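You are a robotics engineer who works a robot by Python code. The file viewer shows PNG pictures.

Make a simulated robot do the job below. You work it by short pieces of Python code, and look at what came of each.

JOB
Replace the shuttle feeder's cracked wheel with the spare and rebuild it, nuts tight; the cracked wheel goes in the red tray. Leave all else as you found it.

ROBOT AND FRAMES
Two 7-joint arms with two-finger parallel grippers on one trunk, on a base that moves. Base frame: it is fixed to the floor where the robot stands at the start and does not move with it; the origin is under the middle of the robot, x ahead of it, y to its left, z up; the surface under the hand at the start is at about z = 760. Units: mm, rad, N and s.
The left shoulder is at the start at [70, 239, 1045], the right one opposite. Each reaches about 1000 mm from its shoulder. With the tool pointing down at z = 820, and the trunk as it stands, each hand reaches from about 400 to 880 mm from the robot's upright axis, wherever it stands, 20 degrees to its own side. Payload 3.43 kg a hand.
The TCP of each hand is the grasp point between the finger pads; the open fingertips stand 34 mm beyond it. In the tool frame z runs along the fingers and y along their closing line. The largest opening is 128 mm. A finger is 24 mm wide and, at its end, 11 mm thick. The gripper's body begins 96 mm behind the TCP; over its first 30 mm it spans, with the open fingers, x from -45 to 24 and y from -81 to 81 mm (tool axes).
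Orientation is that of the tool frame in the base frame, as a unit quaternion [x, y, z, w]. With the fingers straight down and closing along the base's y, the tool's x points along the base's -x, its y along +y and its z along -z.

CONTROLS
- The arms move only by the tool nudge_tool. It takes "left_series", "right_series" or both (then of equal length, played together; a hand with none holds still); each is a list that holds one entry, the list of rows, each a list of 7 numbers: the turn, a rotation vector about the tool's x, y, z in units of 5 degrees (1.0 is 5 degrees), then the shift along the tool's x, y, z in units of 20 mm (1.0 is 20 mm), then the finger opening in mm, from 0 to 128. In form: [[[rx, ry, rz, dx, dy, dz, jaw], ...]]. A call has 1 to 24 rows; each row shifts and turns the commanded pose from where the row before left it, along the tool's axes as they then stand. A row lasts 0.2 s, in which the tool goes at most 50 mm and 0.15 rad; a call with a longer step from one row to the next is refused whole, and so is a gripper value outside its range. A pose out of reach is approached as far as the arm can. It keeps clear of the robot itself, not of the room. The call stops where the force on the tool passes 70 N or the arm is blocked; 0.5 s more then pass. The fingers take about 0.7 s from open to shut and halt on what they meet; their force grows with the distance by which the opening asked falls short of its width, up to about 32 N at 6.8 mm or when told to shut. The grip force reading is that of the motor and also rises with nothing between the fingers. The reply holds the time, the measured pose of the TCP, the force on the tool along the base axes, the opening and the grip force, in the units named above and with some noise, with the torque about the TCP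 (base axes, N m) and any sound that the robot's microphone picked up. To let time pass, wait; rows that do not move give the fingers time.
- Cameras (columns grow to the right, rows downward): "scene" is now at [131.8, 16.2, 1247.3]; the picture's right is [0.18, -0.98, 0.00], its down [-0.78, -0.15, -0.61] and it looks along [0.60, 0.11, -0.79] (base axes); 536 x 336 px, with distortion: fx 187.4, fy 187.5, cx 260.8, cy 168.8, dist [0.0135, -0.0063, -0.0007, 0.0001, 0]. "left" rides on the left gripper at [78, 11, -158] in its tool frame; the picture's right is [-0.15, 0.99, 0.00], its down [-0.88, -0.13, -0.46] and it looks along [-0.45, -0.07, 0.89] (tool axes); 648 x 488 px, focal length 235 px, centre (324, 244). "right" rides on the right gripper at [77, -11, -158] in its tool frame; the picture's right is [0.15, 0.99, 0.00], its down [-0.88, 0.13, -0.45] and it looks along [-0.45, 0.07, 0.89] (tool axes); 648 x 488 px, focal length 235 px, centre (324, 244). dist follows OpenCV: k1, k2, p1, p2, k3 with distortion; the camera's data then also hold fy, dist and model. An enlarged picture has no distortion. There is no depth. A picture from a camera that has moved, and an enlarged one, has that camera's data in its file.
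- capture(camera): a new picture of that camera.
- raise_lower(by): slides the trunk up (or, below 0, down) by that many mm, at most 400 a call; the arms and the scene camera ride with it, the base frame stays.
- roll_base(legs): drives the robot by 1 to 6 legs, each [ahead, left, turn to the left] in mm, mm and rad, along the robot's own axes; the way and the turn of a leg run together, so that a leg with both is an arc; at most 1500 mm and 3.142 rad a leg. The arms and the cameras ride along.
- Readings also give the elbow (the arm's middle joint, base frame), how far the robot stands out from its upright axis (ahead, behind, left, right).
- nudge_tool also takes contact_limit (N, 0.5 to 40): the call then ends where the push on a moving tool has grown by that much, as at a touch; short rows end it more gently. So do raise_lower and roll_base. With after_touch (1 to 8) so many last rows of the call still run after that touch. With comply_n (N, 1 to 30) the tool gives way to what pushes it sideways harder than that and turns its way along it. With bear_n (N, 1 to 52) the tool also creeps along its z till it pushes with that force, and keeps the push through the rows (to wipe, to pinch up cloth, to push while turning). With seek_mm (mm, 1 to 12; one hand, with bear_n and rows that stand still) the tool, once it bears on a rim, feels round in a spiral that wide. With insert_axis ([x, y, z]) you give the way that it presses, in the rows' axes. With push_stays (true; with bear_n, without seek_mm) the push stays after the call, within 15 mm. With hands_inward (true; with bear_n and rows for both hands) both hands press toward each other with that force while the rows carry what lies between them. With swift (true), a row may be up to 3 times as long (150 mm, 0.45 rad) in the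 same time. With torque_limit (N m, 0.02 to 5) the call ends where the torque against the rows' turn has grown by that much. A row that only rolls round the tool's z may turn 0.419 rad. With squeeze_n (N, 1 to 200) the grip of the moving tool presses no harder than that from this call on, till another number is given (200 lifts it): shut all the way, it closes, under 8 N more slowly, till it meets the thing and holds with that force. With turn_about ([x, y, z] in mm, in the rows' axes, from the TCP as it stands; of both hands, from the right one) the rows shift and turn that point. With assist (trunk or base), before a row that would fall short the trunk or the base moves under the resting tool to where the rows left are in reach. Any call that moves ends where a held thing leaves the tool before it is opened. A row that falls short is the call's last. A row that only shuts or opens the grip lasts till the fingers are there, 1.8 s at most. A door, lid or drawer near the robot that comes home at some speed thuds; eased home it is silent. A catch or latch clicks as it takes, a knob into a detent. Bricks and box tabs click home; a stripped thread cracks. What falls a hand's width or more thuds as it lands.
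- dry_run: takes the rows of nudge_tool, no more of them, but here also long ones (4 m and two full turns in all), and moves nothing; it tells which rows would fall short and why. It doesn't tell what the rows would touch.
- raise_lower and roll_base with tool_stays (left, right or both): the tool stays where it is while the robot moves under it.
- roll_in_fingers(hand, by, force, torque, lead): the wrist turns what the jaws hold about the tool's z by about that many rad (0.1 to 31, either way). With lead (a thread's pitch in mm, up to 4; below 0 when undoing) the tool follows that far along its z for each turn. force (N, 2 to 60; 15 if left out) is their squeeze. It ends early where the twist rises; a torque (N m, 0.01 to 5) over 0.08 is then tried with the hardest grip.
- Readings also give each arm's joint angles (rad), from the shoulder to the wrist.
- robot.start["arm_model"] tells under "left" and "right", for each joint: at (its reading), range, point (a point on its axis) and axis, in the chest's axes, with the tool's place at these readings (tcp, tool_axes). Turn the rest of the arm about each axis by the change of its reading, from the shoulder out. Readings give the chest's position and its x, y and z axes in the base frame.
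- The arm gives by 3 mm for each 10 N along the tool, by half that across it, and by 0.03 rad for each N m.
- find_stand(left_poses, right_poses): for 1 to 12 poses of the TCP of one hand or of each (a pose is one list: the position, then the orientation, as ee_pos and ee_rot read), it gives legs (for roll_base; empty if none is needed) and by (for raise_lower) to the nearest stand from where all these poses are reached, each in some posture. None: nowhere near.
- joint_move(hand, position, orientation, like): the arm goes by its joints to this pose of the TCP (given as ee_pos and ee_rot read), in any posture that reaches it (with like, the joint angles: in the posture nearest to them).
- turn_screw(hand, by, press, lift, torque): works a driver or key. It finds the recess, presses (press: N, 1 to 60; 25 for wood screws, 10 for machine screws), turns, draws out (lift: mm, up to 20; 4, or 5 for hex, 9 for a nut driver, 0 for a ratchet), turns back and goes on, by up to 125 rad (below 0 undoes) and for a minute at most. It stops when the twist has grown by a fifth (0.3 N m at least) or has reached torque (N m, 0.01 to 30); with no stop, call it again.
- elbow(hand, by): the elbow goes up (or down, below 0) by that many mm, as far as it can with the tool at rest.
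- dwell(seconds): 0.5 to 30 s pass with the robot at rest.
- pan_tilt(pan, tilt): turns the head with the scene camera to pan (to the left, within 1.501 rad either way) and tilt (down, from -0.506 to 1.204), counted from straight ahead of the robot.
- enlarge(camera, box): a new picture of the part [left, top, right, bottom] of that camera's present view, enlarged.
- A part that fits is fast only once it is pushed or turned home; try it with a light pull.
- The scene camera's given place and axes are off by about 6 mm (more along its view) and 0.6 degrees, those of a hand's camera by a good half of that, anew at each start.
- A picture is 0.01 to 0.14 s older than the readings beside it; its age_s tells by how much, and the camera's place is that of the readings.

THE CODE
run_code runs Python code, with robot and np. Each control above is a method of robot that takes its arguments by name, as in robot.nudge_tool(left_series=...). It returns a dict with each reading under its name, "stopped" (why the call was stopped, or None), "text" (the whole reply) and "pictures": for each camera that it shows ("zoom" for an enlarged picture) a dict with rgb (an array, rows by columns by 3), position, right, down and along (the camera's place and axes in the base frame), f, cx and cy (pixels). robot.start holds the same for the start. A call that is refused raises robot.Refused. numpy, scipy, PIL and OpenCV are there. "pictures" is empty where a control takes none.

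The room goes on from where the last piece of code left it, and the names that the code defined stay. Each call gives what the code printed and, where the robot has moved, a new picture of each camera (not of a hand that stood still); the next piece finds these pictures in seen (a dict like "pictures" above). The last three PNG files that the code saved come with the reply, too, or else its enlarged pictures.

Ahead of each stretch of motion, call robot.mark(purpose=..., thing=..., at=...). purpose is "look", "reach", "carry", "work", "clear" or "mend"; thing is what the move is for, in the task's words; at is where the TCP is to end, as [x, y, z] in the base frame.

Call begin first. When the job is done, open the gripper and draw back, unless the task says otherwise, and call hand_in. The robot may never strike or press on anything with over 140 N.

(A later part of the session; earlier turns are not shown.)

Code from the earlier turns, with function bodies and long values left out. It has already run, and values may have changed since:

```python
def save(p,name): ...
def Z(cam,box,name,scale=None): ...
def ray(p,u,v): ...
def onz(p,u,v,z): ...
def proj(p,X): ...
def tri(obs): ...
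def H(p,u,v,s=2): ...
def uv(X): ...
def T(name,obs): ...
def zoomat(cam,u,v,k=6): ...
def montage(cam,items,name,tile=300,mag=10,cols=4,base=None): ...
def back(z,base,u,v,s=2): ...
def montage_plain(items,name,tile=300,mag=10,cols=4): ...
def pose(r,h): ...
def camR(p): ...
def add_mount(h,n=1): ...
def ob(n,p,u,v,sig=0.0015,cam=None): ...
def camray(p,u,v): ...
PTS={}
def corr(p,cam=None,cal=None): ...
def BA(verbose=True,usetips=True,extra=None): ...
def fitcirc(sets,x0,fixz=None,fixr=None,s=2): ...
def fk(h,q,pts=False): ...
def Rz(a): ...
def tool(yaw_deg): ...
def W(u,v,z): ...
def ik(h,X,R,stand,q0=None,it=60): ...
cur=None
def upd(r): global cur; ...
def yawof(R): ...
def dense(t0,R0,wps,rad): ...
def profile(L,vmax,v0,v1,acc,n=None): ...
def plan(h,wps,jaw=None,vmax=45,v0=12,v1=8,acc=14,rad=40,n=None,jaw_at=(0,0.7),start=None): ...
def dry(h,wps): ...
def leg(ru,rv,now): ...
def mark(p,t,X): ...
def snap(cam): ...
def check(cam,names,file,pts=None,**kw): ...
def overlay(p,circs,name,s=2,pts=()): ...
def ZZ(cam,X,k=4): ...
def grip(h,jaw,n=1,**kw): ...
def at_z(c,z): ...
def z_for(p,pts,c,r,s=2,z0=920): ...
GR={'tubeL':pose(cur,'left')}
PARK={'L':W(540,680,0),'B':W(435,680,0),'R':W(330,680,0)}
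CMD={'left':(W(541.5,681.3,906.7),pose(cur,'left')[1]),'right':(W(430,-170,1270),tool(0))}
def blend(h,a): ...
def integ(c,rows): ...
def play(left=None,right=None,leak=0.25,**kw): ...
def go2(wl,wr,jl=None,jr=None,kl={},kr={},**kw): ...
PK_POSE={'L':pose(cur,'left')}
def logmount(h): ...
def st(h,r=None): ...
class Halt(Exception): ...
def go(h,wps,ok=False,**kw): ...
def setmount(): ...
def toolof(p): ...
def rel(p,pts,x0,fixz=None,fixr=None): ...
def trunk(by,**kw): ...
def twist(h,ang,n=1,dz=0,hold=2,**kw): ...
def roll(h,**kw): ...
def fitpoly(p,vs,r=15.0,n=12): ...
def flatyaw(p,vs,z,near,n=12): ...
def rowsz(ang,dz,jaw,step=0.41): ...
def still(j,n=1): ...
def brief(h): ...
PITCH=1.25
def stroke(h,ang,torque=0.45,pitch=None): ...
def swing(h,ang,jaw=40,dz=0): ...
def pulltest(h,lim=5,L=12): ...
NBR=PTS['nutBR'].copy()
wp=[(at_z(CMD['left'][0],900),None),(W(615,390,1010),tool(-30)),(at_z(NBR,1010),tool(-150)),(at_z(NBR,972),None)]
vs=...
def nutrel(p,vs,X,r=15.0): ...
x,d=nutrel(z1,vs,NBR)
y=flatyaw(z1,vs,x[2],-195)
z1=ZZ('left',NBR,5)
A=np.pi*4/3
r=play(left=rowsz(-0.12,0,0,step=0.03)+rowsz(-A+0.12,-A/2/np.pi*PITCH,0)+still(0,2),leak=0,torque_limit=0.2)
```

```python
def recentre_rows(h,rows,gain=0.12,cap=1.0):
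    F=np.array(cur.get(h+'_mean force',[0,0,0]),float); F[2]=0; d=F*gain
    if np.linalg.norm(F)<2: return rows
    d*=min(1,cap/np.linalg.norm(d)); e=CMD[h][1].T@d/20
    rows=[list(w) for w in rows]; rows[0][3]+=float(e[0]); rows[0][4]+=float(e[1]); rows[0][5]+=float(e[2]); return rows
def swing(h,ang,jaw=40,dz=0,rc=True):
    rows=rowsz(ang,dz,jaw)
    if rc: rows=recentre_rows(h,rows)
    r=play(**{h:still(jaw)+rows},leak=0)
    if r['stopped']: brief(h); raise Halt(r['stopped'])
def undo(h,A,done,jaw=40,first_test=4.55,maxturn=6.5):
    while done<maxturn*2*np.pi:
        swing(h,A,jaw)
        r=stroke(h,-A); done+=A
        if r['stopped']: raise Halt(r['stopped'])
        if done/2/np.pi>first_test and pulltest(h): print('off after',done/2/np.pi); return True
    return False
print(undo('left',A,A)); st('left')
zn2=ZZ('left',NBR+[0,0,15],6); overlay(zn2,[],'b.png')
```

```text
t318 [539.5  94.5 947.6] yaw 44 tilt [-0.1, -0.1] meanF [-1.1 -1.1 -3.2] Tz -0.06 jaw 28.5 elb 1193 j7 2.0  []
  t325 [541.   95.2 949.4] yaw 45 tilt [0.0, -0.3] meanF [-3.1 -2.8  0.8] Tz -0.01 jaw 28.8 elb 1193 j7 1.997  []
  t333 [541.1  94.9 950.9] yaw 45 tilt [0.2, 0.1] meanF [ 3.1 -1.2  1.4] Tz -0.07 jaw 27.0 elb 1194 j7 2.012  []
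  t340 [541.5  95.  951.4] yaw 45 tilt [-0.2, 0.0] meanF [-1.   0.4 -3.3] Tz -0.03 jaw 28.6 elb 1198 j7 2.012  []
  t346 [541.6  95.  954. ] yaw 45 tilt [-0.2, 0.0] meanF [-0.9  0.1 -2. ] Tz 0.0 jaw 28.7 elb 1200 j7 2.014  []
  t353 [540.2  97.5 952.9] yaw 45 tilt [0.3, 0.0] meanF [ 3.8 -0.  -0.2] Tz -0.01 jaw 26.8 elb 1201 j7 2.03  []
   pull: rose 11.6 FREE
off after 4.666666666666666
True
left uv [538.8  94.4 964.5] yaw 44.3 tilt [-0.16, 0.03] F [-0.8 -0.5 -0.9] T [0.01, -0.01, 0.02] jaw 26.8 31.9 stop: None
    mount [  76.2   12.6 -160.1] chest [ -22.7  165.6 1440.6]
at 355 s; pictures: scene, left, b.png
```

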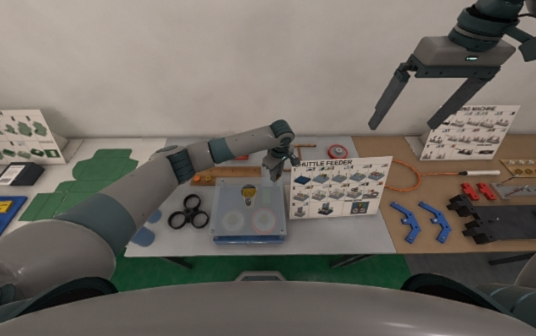

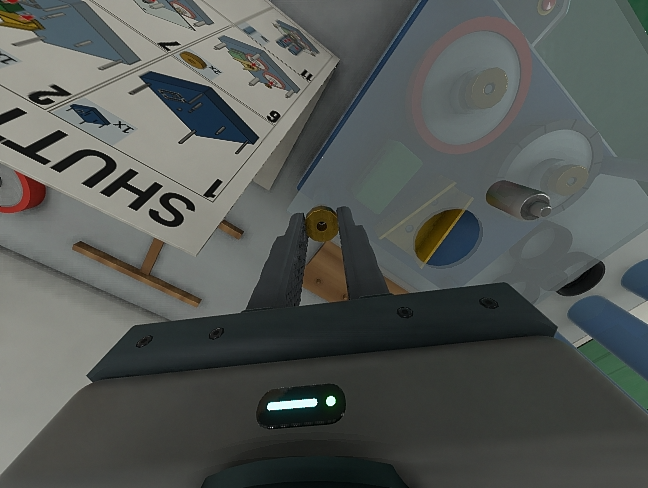

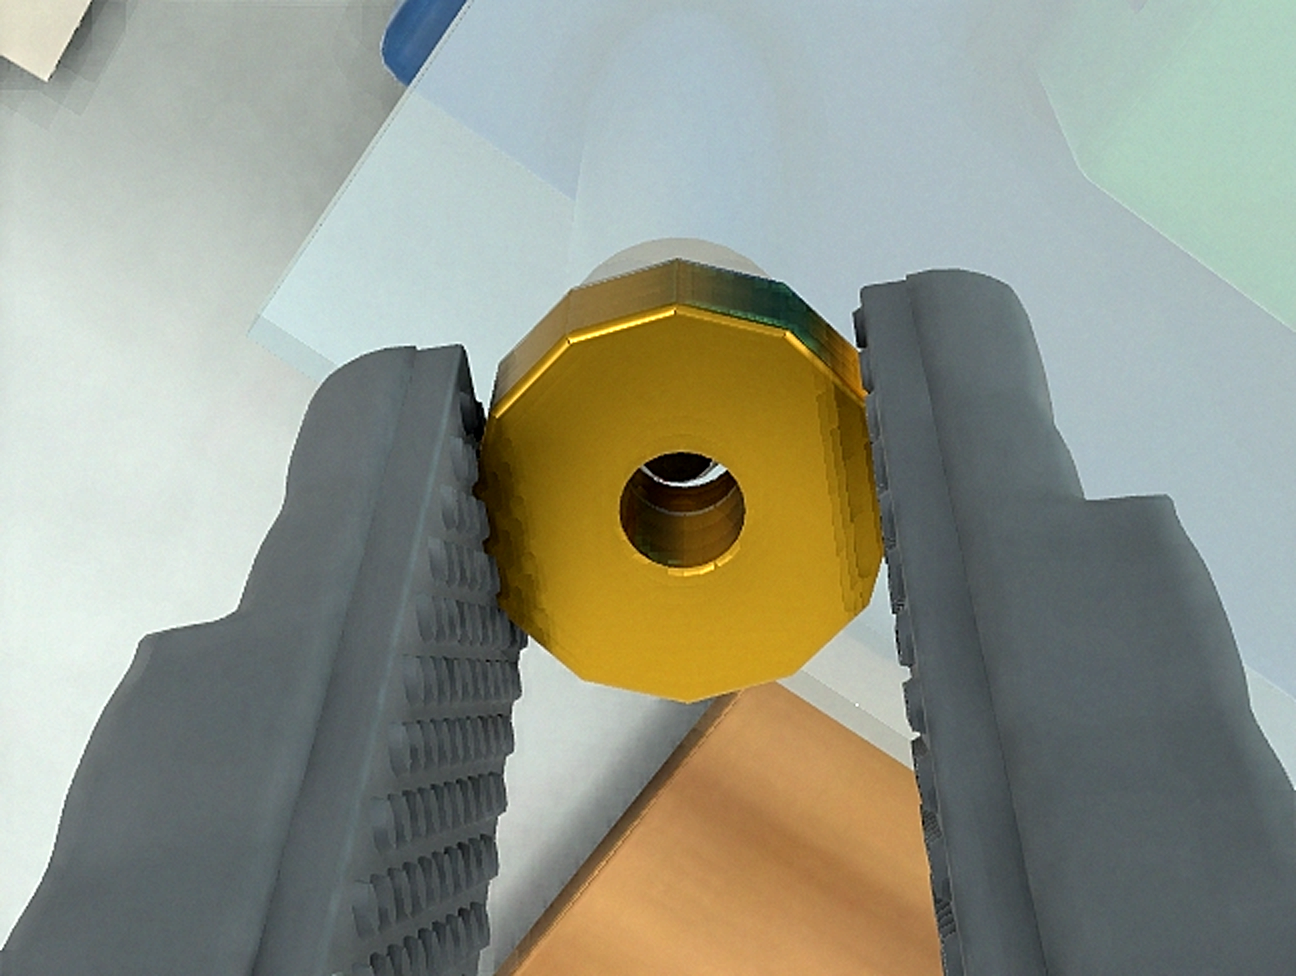

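```python
PARK['nutBR']=W(635,388,0)
mark('carry','back-right cover nut',at_z(PARK['nutBR'],804))
c=CMD['left'][0]
go('left',[(c+[0,0,25],None),(W(630,350,985),tool(5)),(at_z(PARK['nutBR'],930),tool(0)),(at_z(PARK['nutBR'],816),None)],rad=[12,30,30])
go('left',[(at_z(CMD['left'][0],794),tool(0))],vmax=2.5,v0=2.5,v1=2.5,contact_limit=3,ok=True)
PK_POSE['nutBR']=pose(cur,'left')
z1=ZZ('left',at_z(PARK['nutBR'],775),5); overlay(z1,[],'a.png')
zs6=ZZ('scene',W(780,-100,770),4); overlay(zs6,[],'b.png')
zr6=ZZ('right',W(780,-100,770),3.5); overlay(zr6,[],'c.png')
```

```text
left uv [636.7 388.8 819.5] yaw 0.2 tilt [0.41, 0.31] F [ 0.   0.4 -0.7] T [0.03, 0.01, 0.0] jaw 26.8 32.5 stop: None
    mount [  77.8   11.2 -159.5] chest [ -21.9  166.  1438.6]
    aim err [1.7 0.8 3.5]
left uv [635.5 388.2 806. ] yaw 0.2 tilt [0.16, -0.2] F [-0.9  0.7 -1.1] T [-0.03, 0.02, 0.02] jaw 26.8 31.8 stop: stopped in row 8 (left hand): the force on the tool changed by as much as was asked; the commanded pose now lies on the row's line, as far along as the tool got
    ["stopped in row 8 (left hand): the force on the tool changed by as much as was asked; the commanded pose now lies on the row's line, as far along as the tool got"]
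    mount [  77.2   12.1 -159.5] chest [ -21.6  166.  1438.5]
    aim err [ 0.1  0.  12. ]
at 360 s; pictures: scene, left, a.png, b.png, c.png
```

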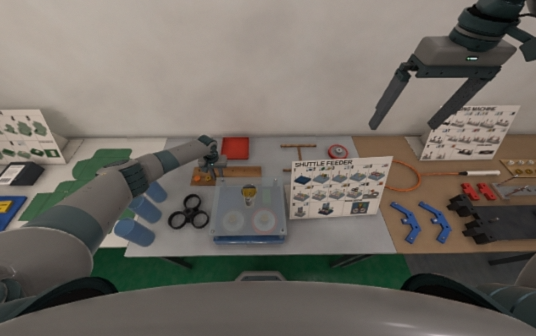

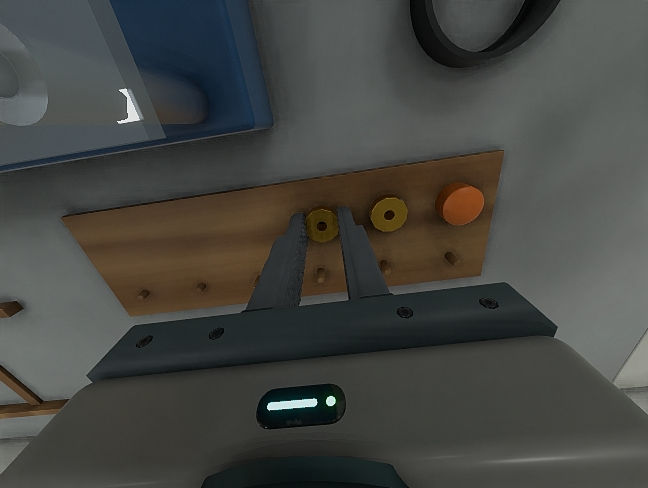

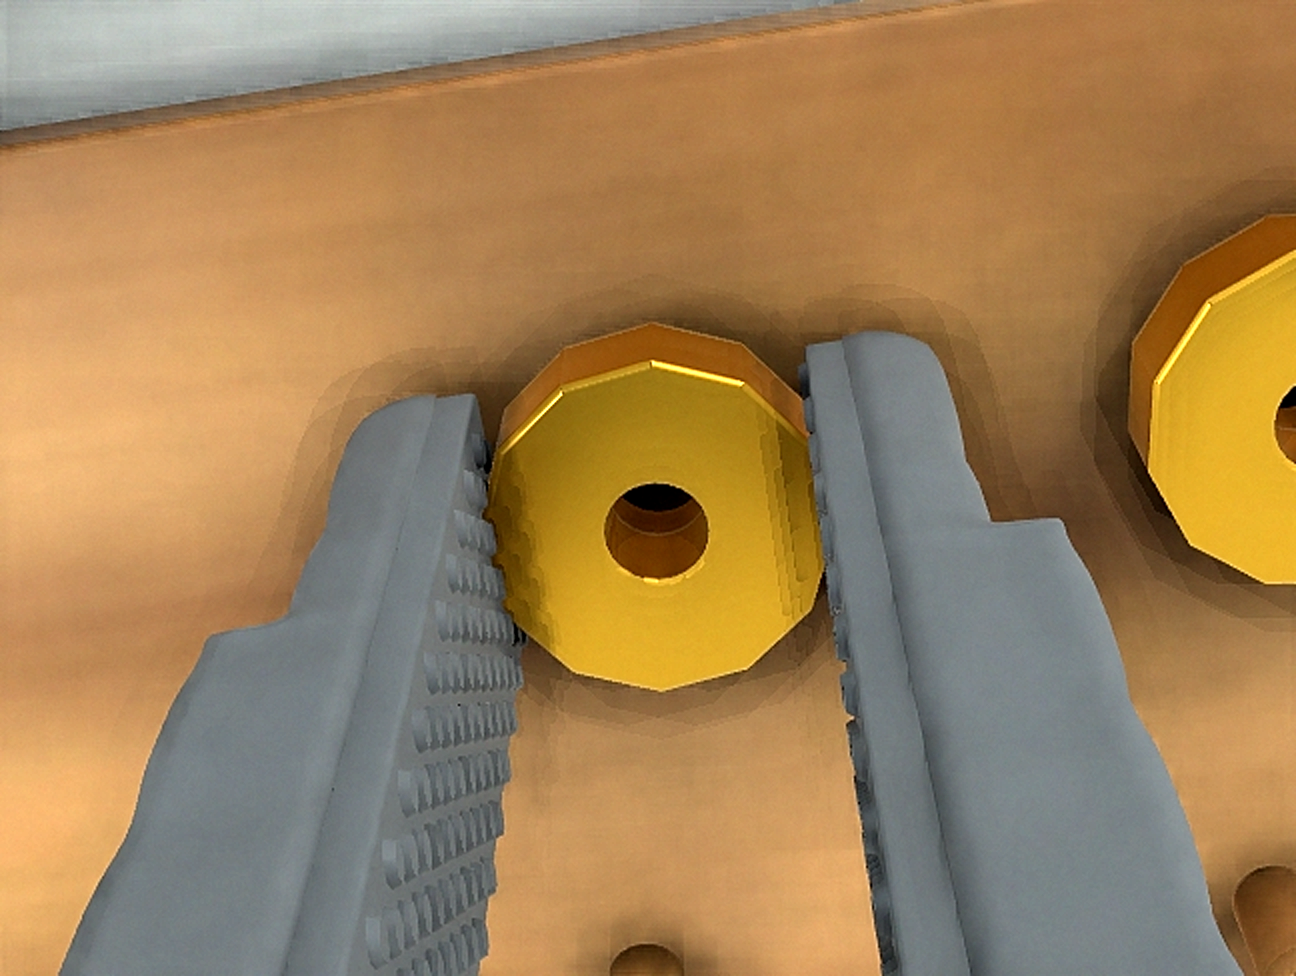

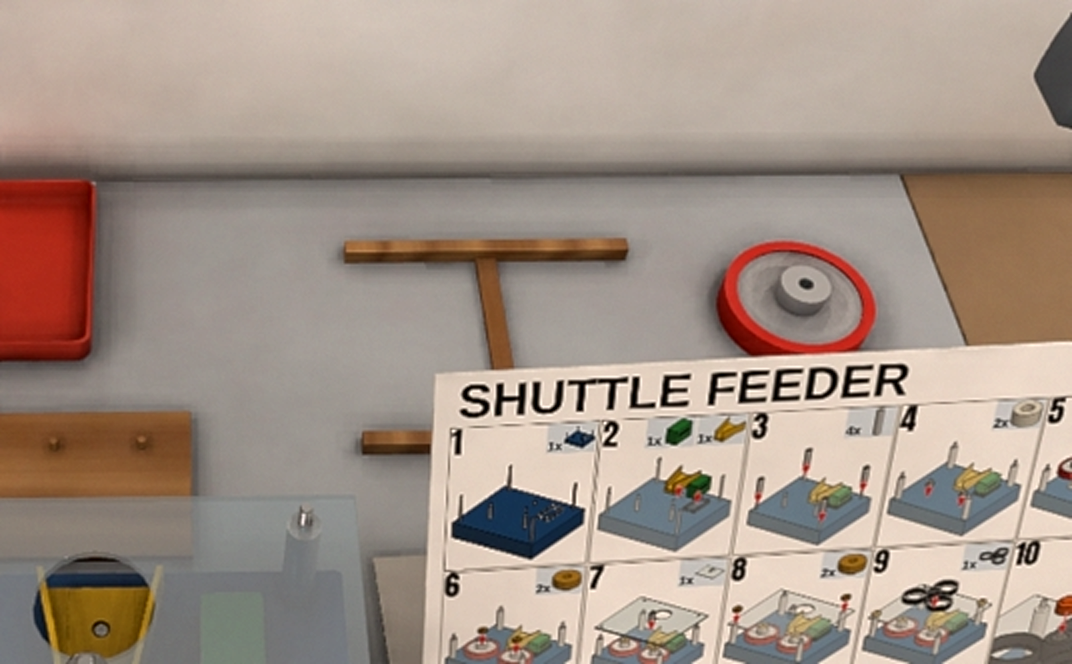

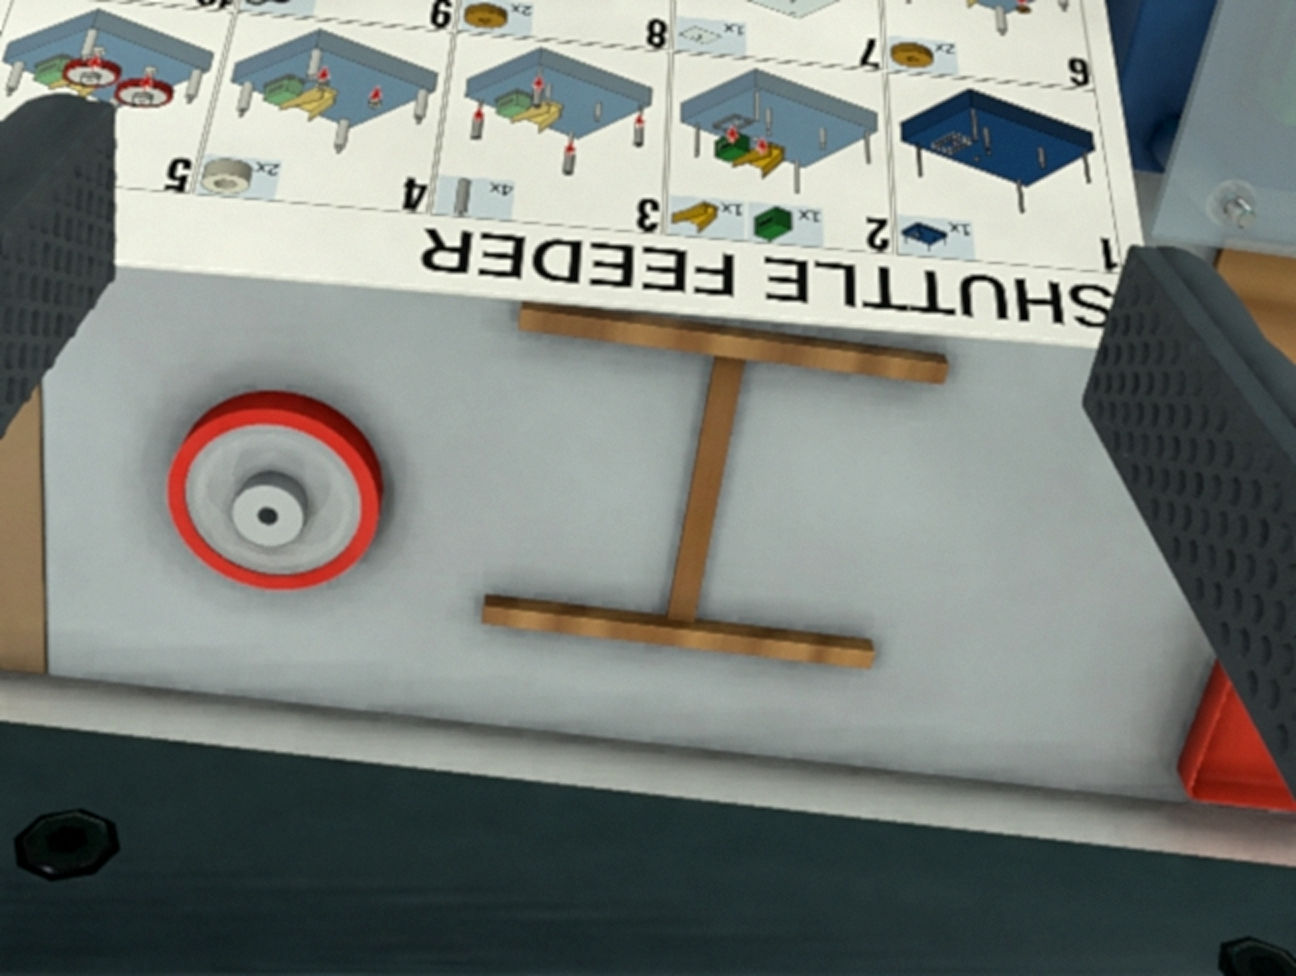

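```python
for n,a,b in [('restBL',(345,241),(872,667)),('restBR',(626,238),(483,622)),('restFL',(362,432),(945,383))]:
    X,e=tri([H(corr(zs6),*a),H(corr(zr6),*b)]); print(n,uv(X),e)
ob('spare',*H(zs6,806,284),0.002); ob('spare',*H(zr6,267,516),0.002)
PIN=PTS['pin'].copy()
mark('clear','back-right cover nut',W(450,520,1120))
grip('left',44)
mark('reach','cover',at_z(PIN,947))
wl=[(at_z(CMD['left'][0],1000),None),(W(450,520,1120),tool(0))]
wr=[(at_z(PIN,1120),tool(0)),(at_z(PIN,1005),None)]
dry('right',wr+[(at_z(PIN,947),None)])
go2(wl,wr,jr=44,kl=dict(rad=60),kr=dict(rad=50))
z1=ZZ('right',PIN,5); overlay(z1,[],'a.png',pts=[PIN])
```

```text
restBL [869.9  38.4 776.2] [1.4, 1.4]
restBR [ 871.  -179.2  775.8] [1.4, 1.4]
restFL [692.5  38.3 774. ] [1.0, 1.0]
left uv [637.5 388.9 804.7] yaw 0.2 tilt [0.13, -0.09] F [-0.6  0.3  0.2] T [0.02, 0.03, 0.01] jaw 44.0 0.1 stop: None
    mount [  79.9   12.  -160.5] chest [ -21.9  166.  1438.6]
right dry: every row is in reach
left uv [ 450.4  521.6 1120.5] yaw -0.3 tilt [0.18, -0.32] F [-0.3 -0.3 -0.4] T [-0.03, 0.01, 0.0] jaw 44.0 0.1 stop: None
    mount [  77.1   10.8 -160.1] chest [ -21.9  170.  1438.3]
right uv [ 428.8  214.2 1002.9] yaw -0.2 tilt [-0.27, 0.18] F [ 0.2  0.3 -0.4] T [0.01, 0.0, -0.01] jaw 43.4 0.1 stop: None
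    mount [  77.8  -11.8 -161.8] chest [ -21.9  170.  1438.3]
at 366 s; pictures: scene, right, left, a.png
```

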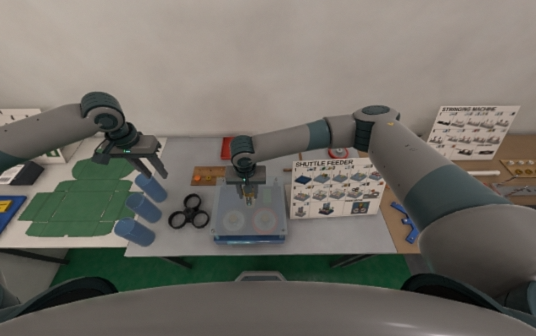

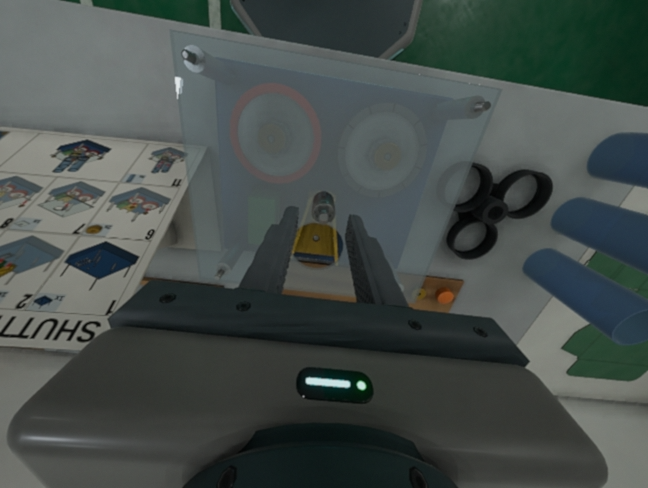

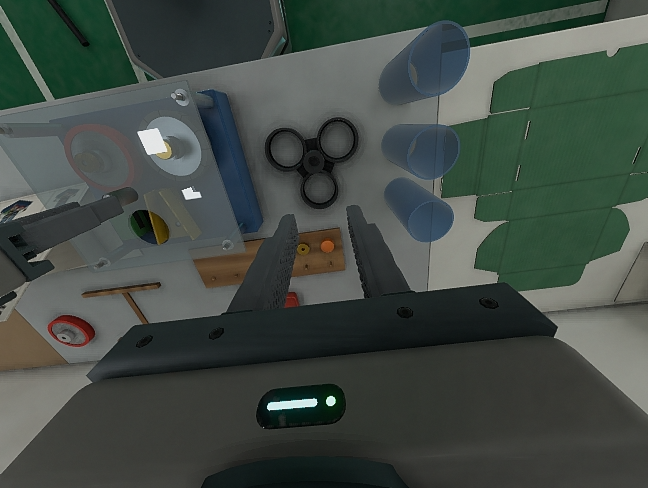

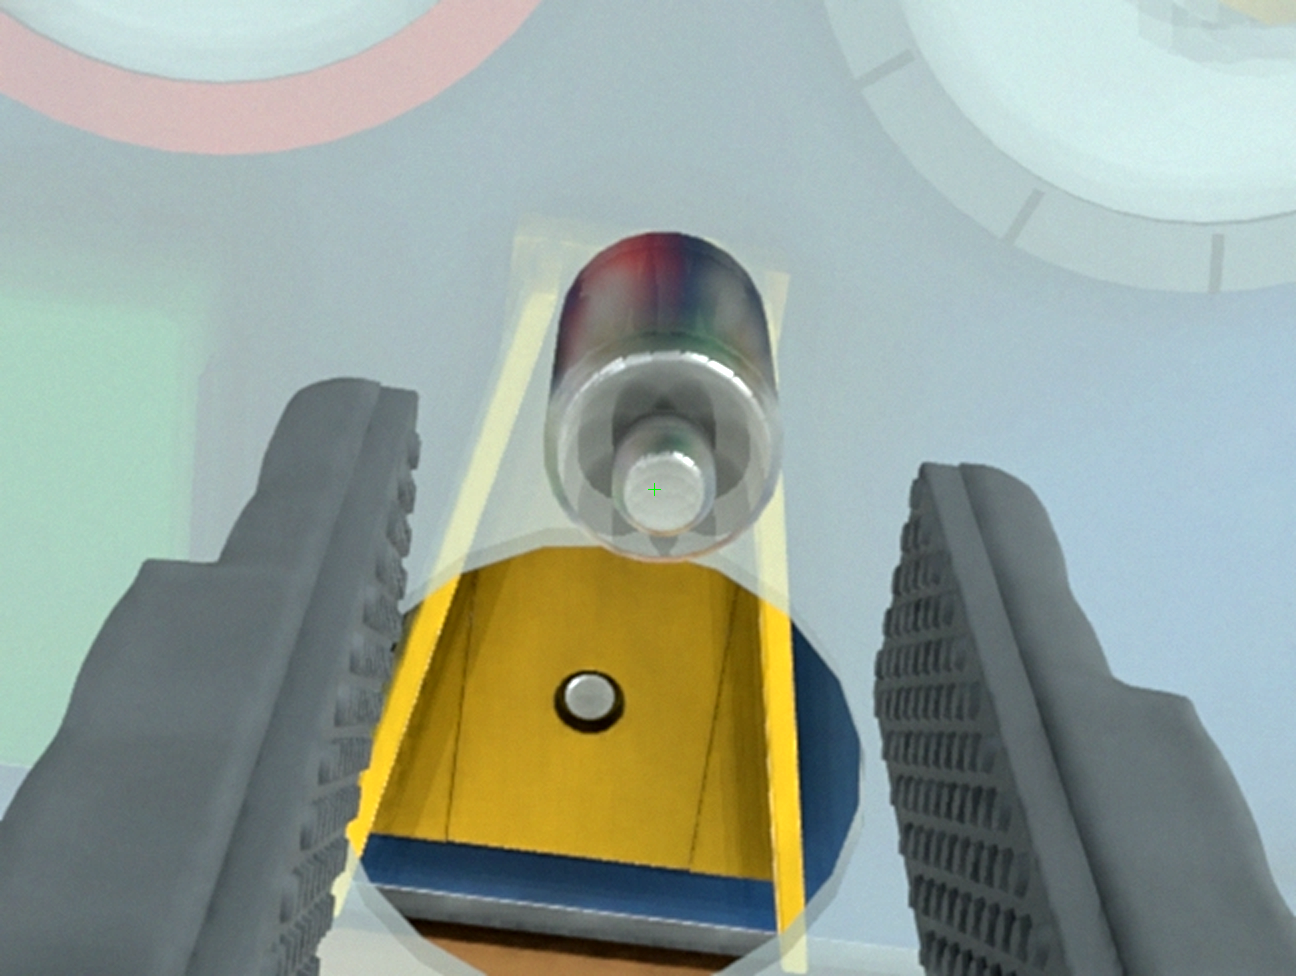

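```python
setmount()
ob('pin',*H(z1,665,494),0.0015)
X=onz(*H(corr(z1),665,494),957.5); tp,Rp=toolof(z1); d=X-tp; print(uv(X),uv(tp),Rp.T@d)
go('right',[(CMD['right'][0]+[d[0],d[1],949-tp[2]],tool(0))],vmax=20,v0=12,v1=5)
grip('right',0,1,squeeze_n=200)
GR['cover']=pose(cur,'right')
SN=['nutFL','studFR','nutBR','studBL']
mRc=check('right',SN+['covFL','covFR','covBL','covBR'],'a.png',mag=8)
mLc=check('left',SN+['covFL','covFR','covBL','covBR'],'b.png',mag=10)
Rc0=snap('right')
```

```text
left 53 [  78.2   11.6 -159.5]
right 5 [  77.8  -12.7 -159.9]
[429.  215.7 957.5] [ 428.8  214.7 1004.8] [-0.4  0.9 47.3]
right uv [427.7 216.3 948.9] yaw -0.3 tilt [0.04, -0.23] F [-0.3  0.4  0. ] T [-0.01, 0.0, 0.0] jaw 43.4 0.0 stop: None
    mount [  76.6  -14.8 -157.4] chest [ -23.2  170.8 1438.7]
    aim err [-1.3  0.8  0.2]
right uv [427.8 216.1 948.9] yaw -0.3 tilt [0.04, -0.23] F [-0.1 -0.1  0.1] T [-0.01, -0.02, -0.05] jaw 23.5 33.0 stop: None
    mount [  76.5  -14.7 -157.4] chest [ -23.1  170.8 1438.6]
at 367 s; pictures: scene, right, a.png, b.png
```

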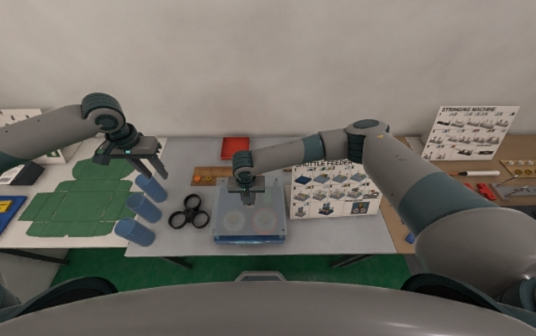

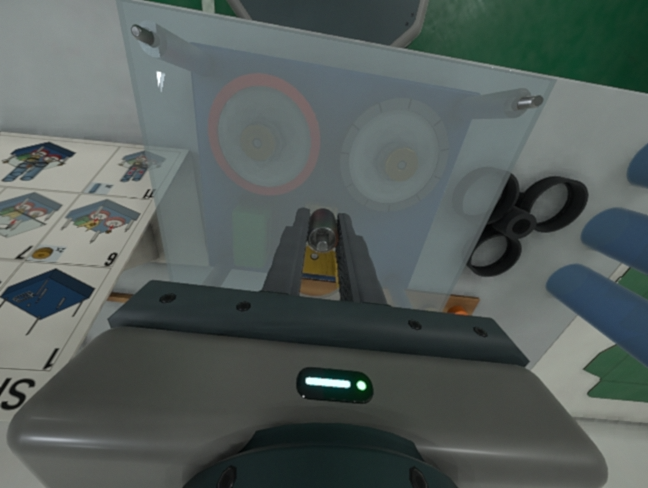

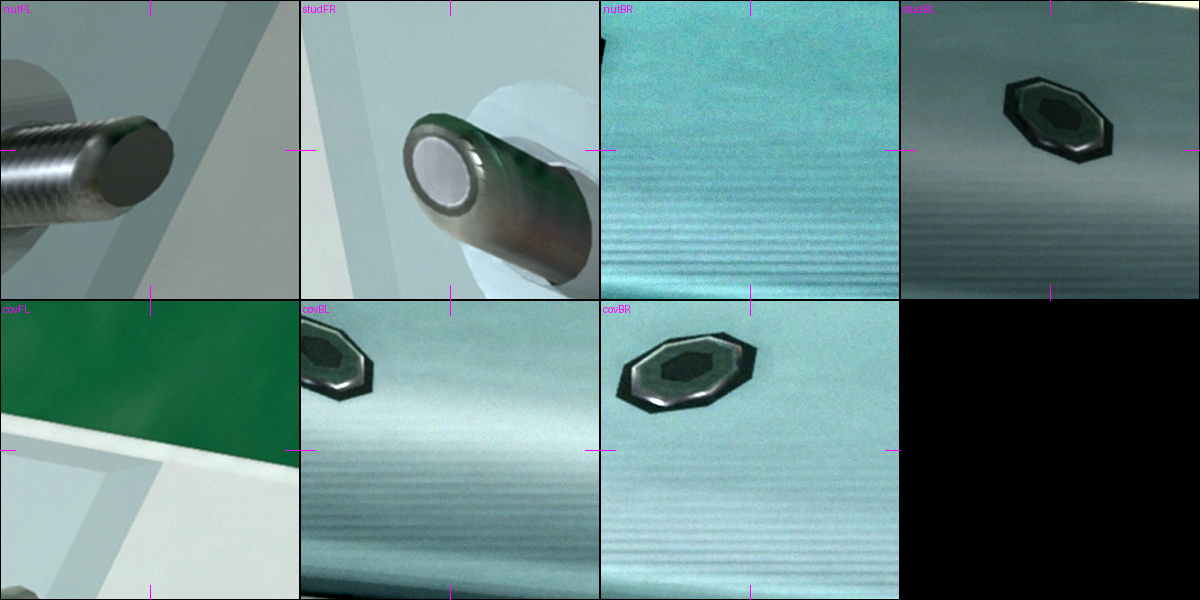

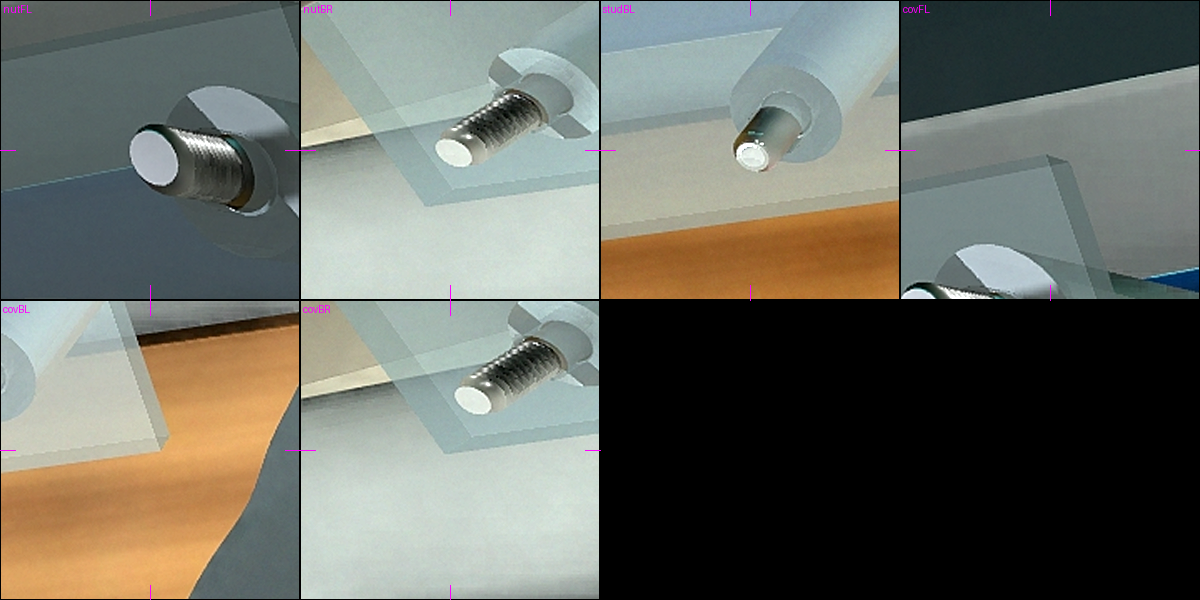

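```python
REST=W(781,-70.5,0)
mark('carry','cover',at_z(REST,820))
go('right',[(CMD['right'][0]+[0,0,30],None)],vmax=3,v0=2,v1=4,contact_limit=15,ok=True,hold=2)
brief('right')
mRc1=check('right',['nutFL','studFR'],'a.png',mag=4,tile=600,cols=2)
mLc1=check('left',SN,'b.png',mag=8,tile=400,cols=3)
```

```text
right uv [428.4 216.5 979.2] yaw -0.3 tilt [0.04, -0.23] F [-0.3  0.7 -4.6] T [-0.02, 0.01, 0.0] jaw 23.5 32.2 stop: None
    mount [  76.4  -13.6 -159.2] chest [ -22.7  170.8 1439. ]
    aim err [-0.1  0.7  0.4]
  t370 [428.4 216.5 979.2] yaw -0 tilt [0.0, -0.2] meanF [-0.  -0.8 -5.5] Tz 0.0 jaw 23.5 elb 1286 j7 1.719  []
at 370 s; pictures: scene, right, a.png, b.png
```

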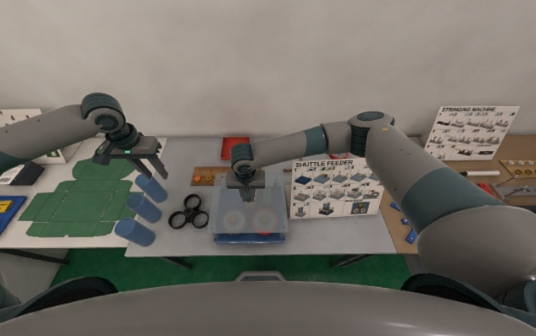

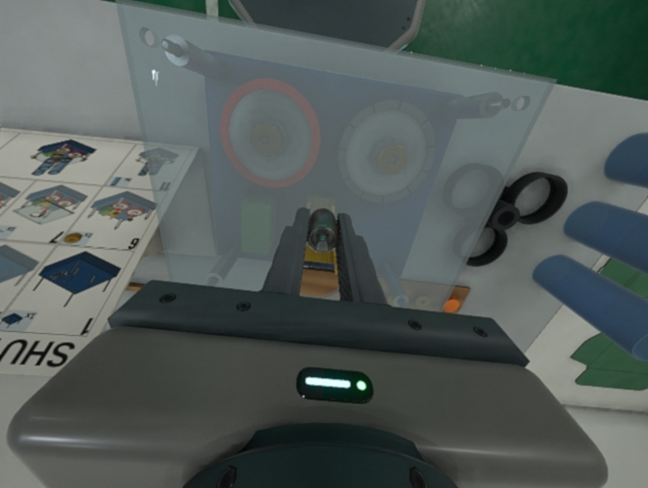

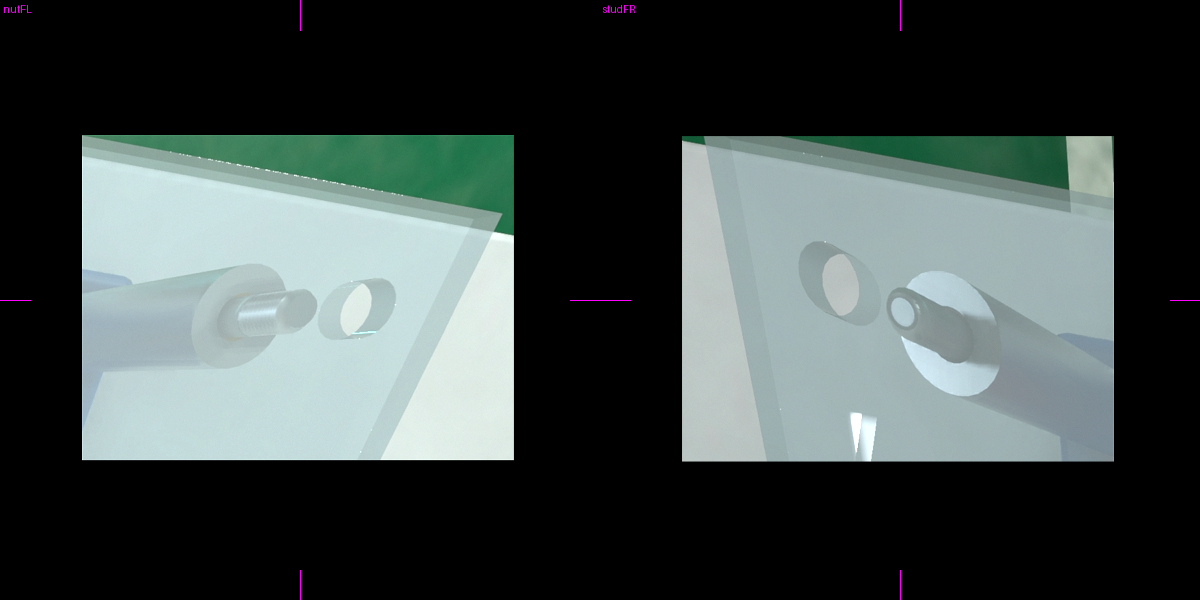

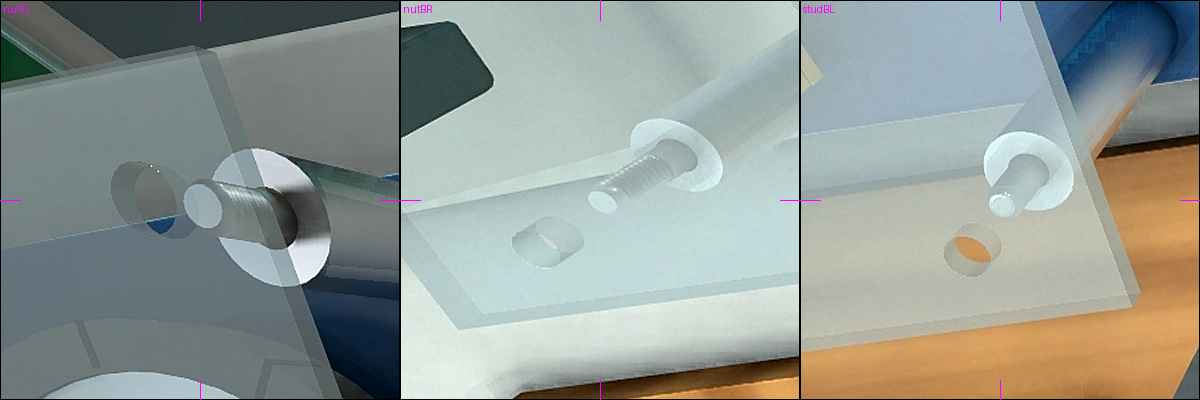

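```python
def drive(ru,rv=170,**kw):
    old={h:pose(cur,h) for h in CMD}; x,y,a=cur['robot x, y, heading']
    lg=leg(ru,rv,(x,y,a))
    if abs(lg[2])<0.006: lg[2]=0.0
    if abs(lg[1])<6: lg[1]=0.0
    r=upd(robot.roll_base(legs=[lg],**kw)); x2,y2,a2=r['robot x, y, heading']
    for h in CMD:
        t,R=pose(r,h); CMD[h]=(t+0.5*(CMD[h][0]-old[h][0]),Rz(a2-a)@CMD[h][1]); blend(h,0.3)
    print('base',uv(np.array([x2,y2,0])),a2,r['stopped']); brief('left'); brief('right')
    if r['stopped']: raise Halt(r['stopped'])
go('right',[(W(440,226,1015),None)],vmax=20)
drive(110)
wp=[(W(781,226,1010),tool(0)),(at_z(REST,990),None),(at_z(REST,836),None)]
dry('right',wp+[(at_z(REST,815),None),(at_z(REST,920),None),(at_z(PTS['spare'],920),None),(at_z(PTS['spare'],812),None)])
print(uv(np.array(cur['right_elbow'])))
```

```text
right uv [ 438.6  225.  1014.7] yaw -0.3 tilt [0.04, -0.23] F [-0.7  0.4 -6.2] T [0.01, -0.02, -0.01] jaw 23.5 32.0 stop: None
    mount [  77.9  -12.1 -159.4] chest [ -22.2  170.3 1440.6]
    aim err [-1.4 -1.  -0.3]
base [110.9 168.5   0. ] -0.379 None
  t373 [ 590.4  520.9 1119.1] yaw -0 tilt [-0.1, -0.1] meanF [ 0.8 -0.4  0.2] Tz -0.04 jaw 44.0 elb 1353 j7 0.988  []
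  t373 [ 578.9  224.7 1013.5] yaw -0 tilt [-0.1, -0.2] meanF [ 0.5 -0.7 -5.9] Tz 0.02 jaw 23.5 elb 1307 j7 1.721  []
right dry: every row is in reach
[ 587.1 -108.1 1307. ]
at 373 s; pictures: scene, right, left
```

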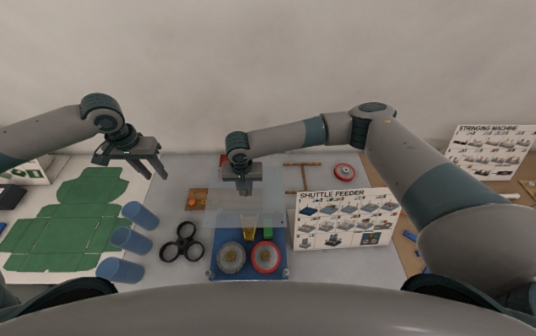

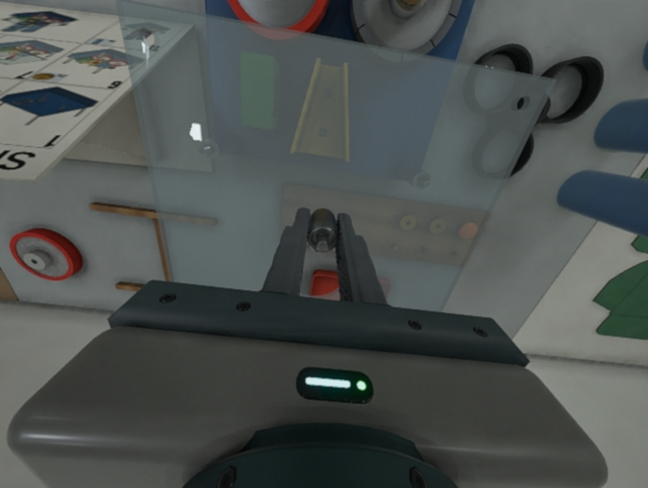

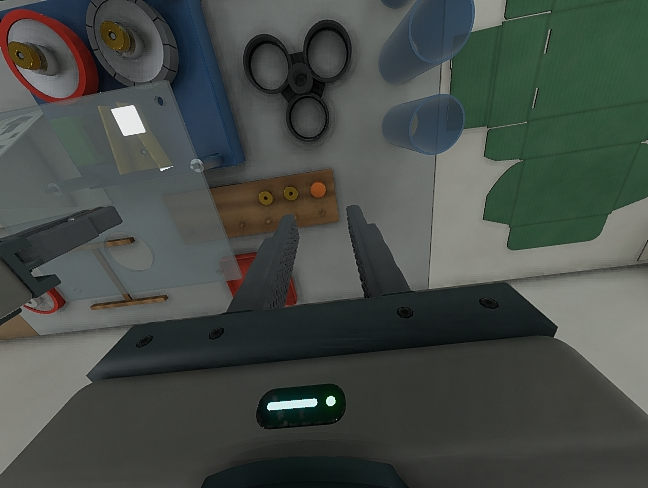

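```python
go('right',[(W(781,226,1010),tool(0)),(at_z(REST,960),None),(at_z(REST,834),None)],rad=[40,30],vmax=36,acc=10,v0=8)
print(uv(np.array(cur['right_elbow'])))
go('right',[(at_z(CMD['right'][0],804),tool(0))],vmax=2.5,v0=2.5,v1=2.5,contact_limit=6,ok=True,hold=0)
PK_POSE['cover']=pose(cur,'right')
print(uv(np.array(cur['right_elbow'])))
```

```text
right uv [777.7 -68.3 838.6] yaw -0.2 tilt [0.16, -0.2] F [ 0.4 -0.6 -5.8] T [0.02, -0.03, -0.01] jaw 23.5 31.7 stop: None
    mount [  76.3  -13.3 -159.3] chest [ 115.   169.3 1438.8]
    aim err [-3.3  2.2  4.6]
[ 528.9 -226.1 1245.4]
right uv [778.4 -69.3 817.7] yaw -0.1 tilt [0.13, -0.09] F [-1.2  1.1 -4.2] T [0.05, -0.07, 0.01] jaw 23.5 32.0 stop: stopped in row 11 (right hand): the force on the tool changed by as much as was asked; the commanded pose now lies on the row's line, as far along as the tool got
    ["stopped in row 11 (right hand): the force on the tool changed by as much as was asked; the commanded pose now lies on the row's line, as far along as the tool got"]
    mount [  76.9  -11.9 -159.2] chest [ 115.   169.3 1438.6]
    aim err [-2.6  1.2 13.7]
[ 528.9 -216.6 1229. ]
at 381 s; pictures: scene, right
```

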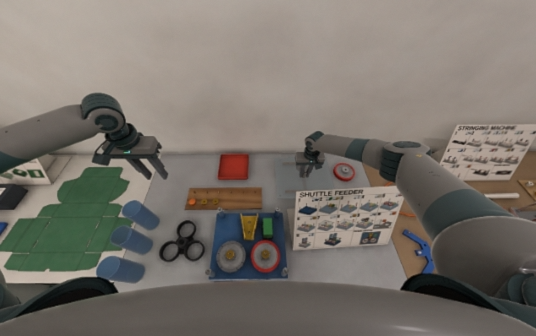

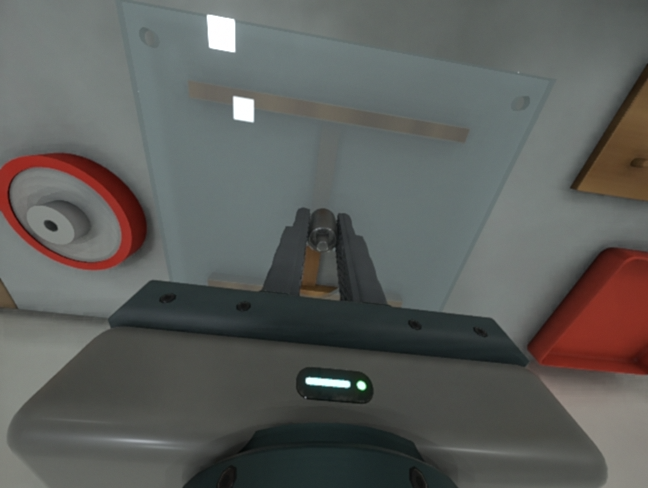

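```python
zsp=ZZ('right',PTS['spare']-[0,0,12],3.6); overlay(zsp,[],'a.png',pts=[PTS['spare']])
zlw=ZZ('left',W(372,260,860),4); overlay(zlw,[],'b.png',pts=[PTS['shaftL']])
zsw=ZZ('scene',W(400,214,860),5); overlay(zsw,[],'c.png',pts=[PTS['shaftL']])
```

```text
at 381 s; pictures: a.png, b.png, c.png
```

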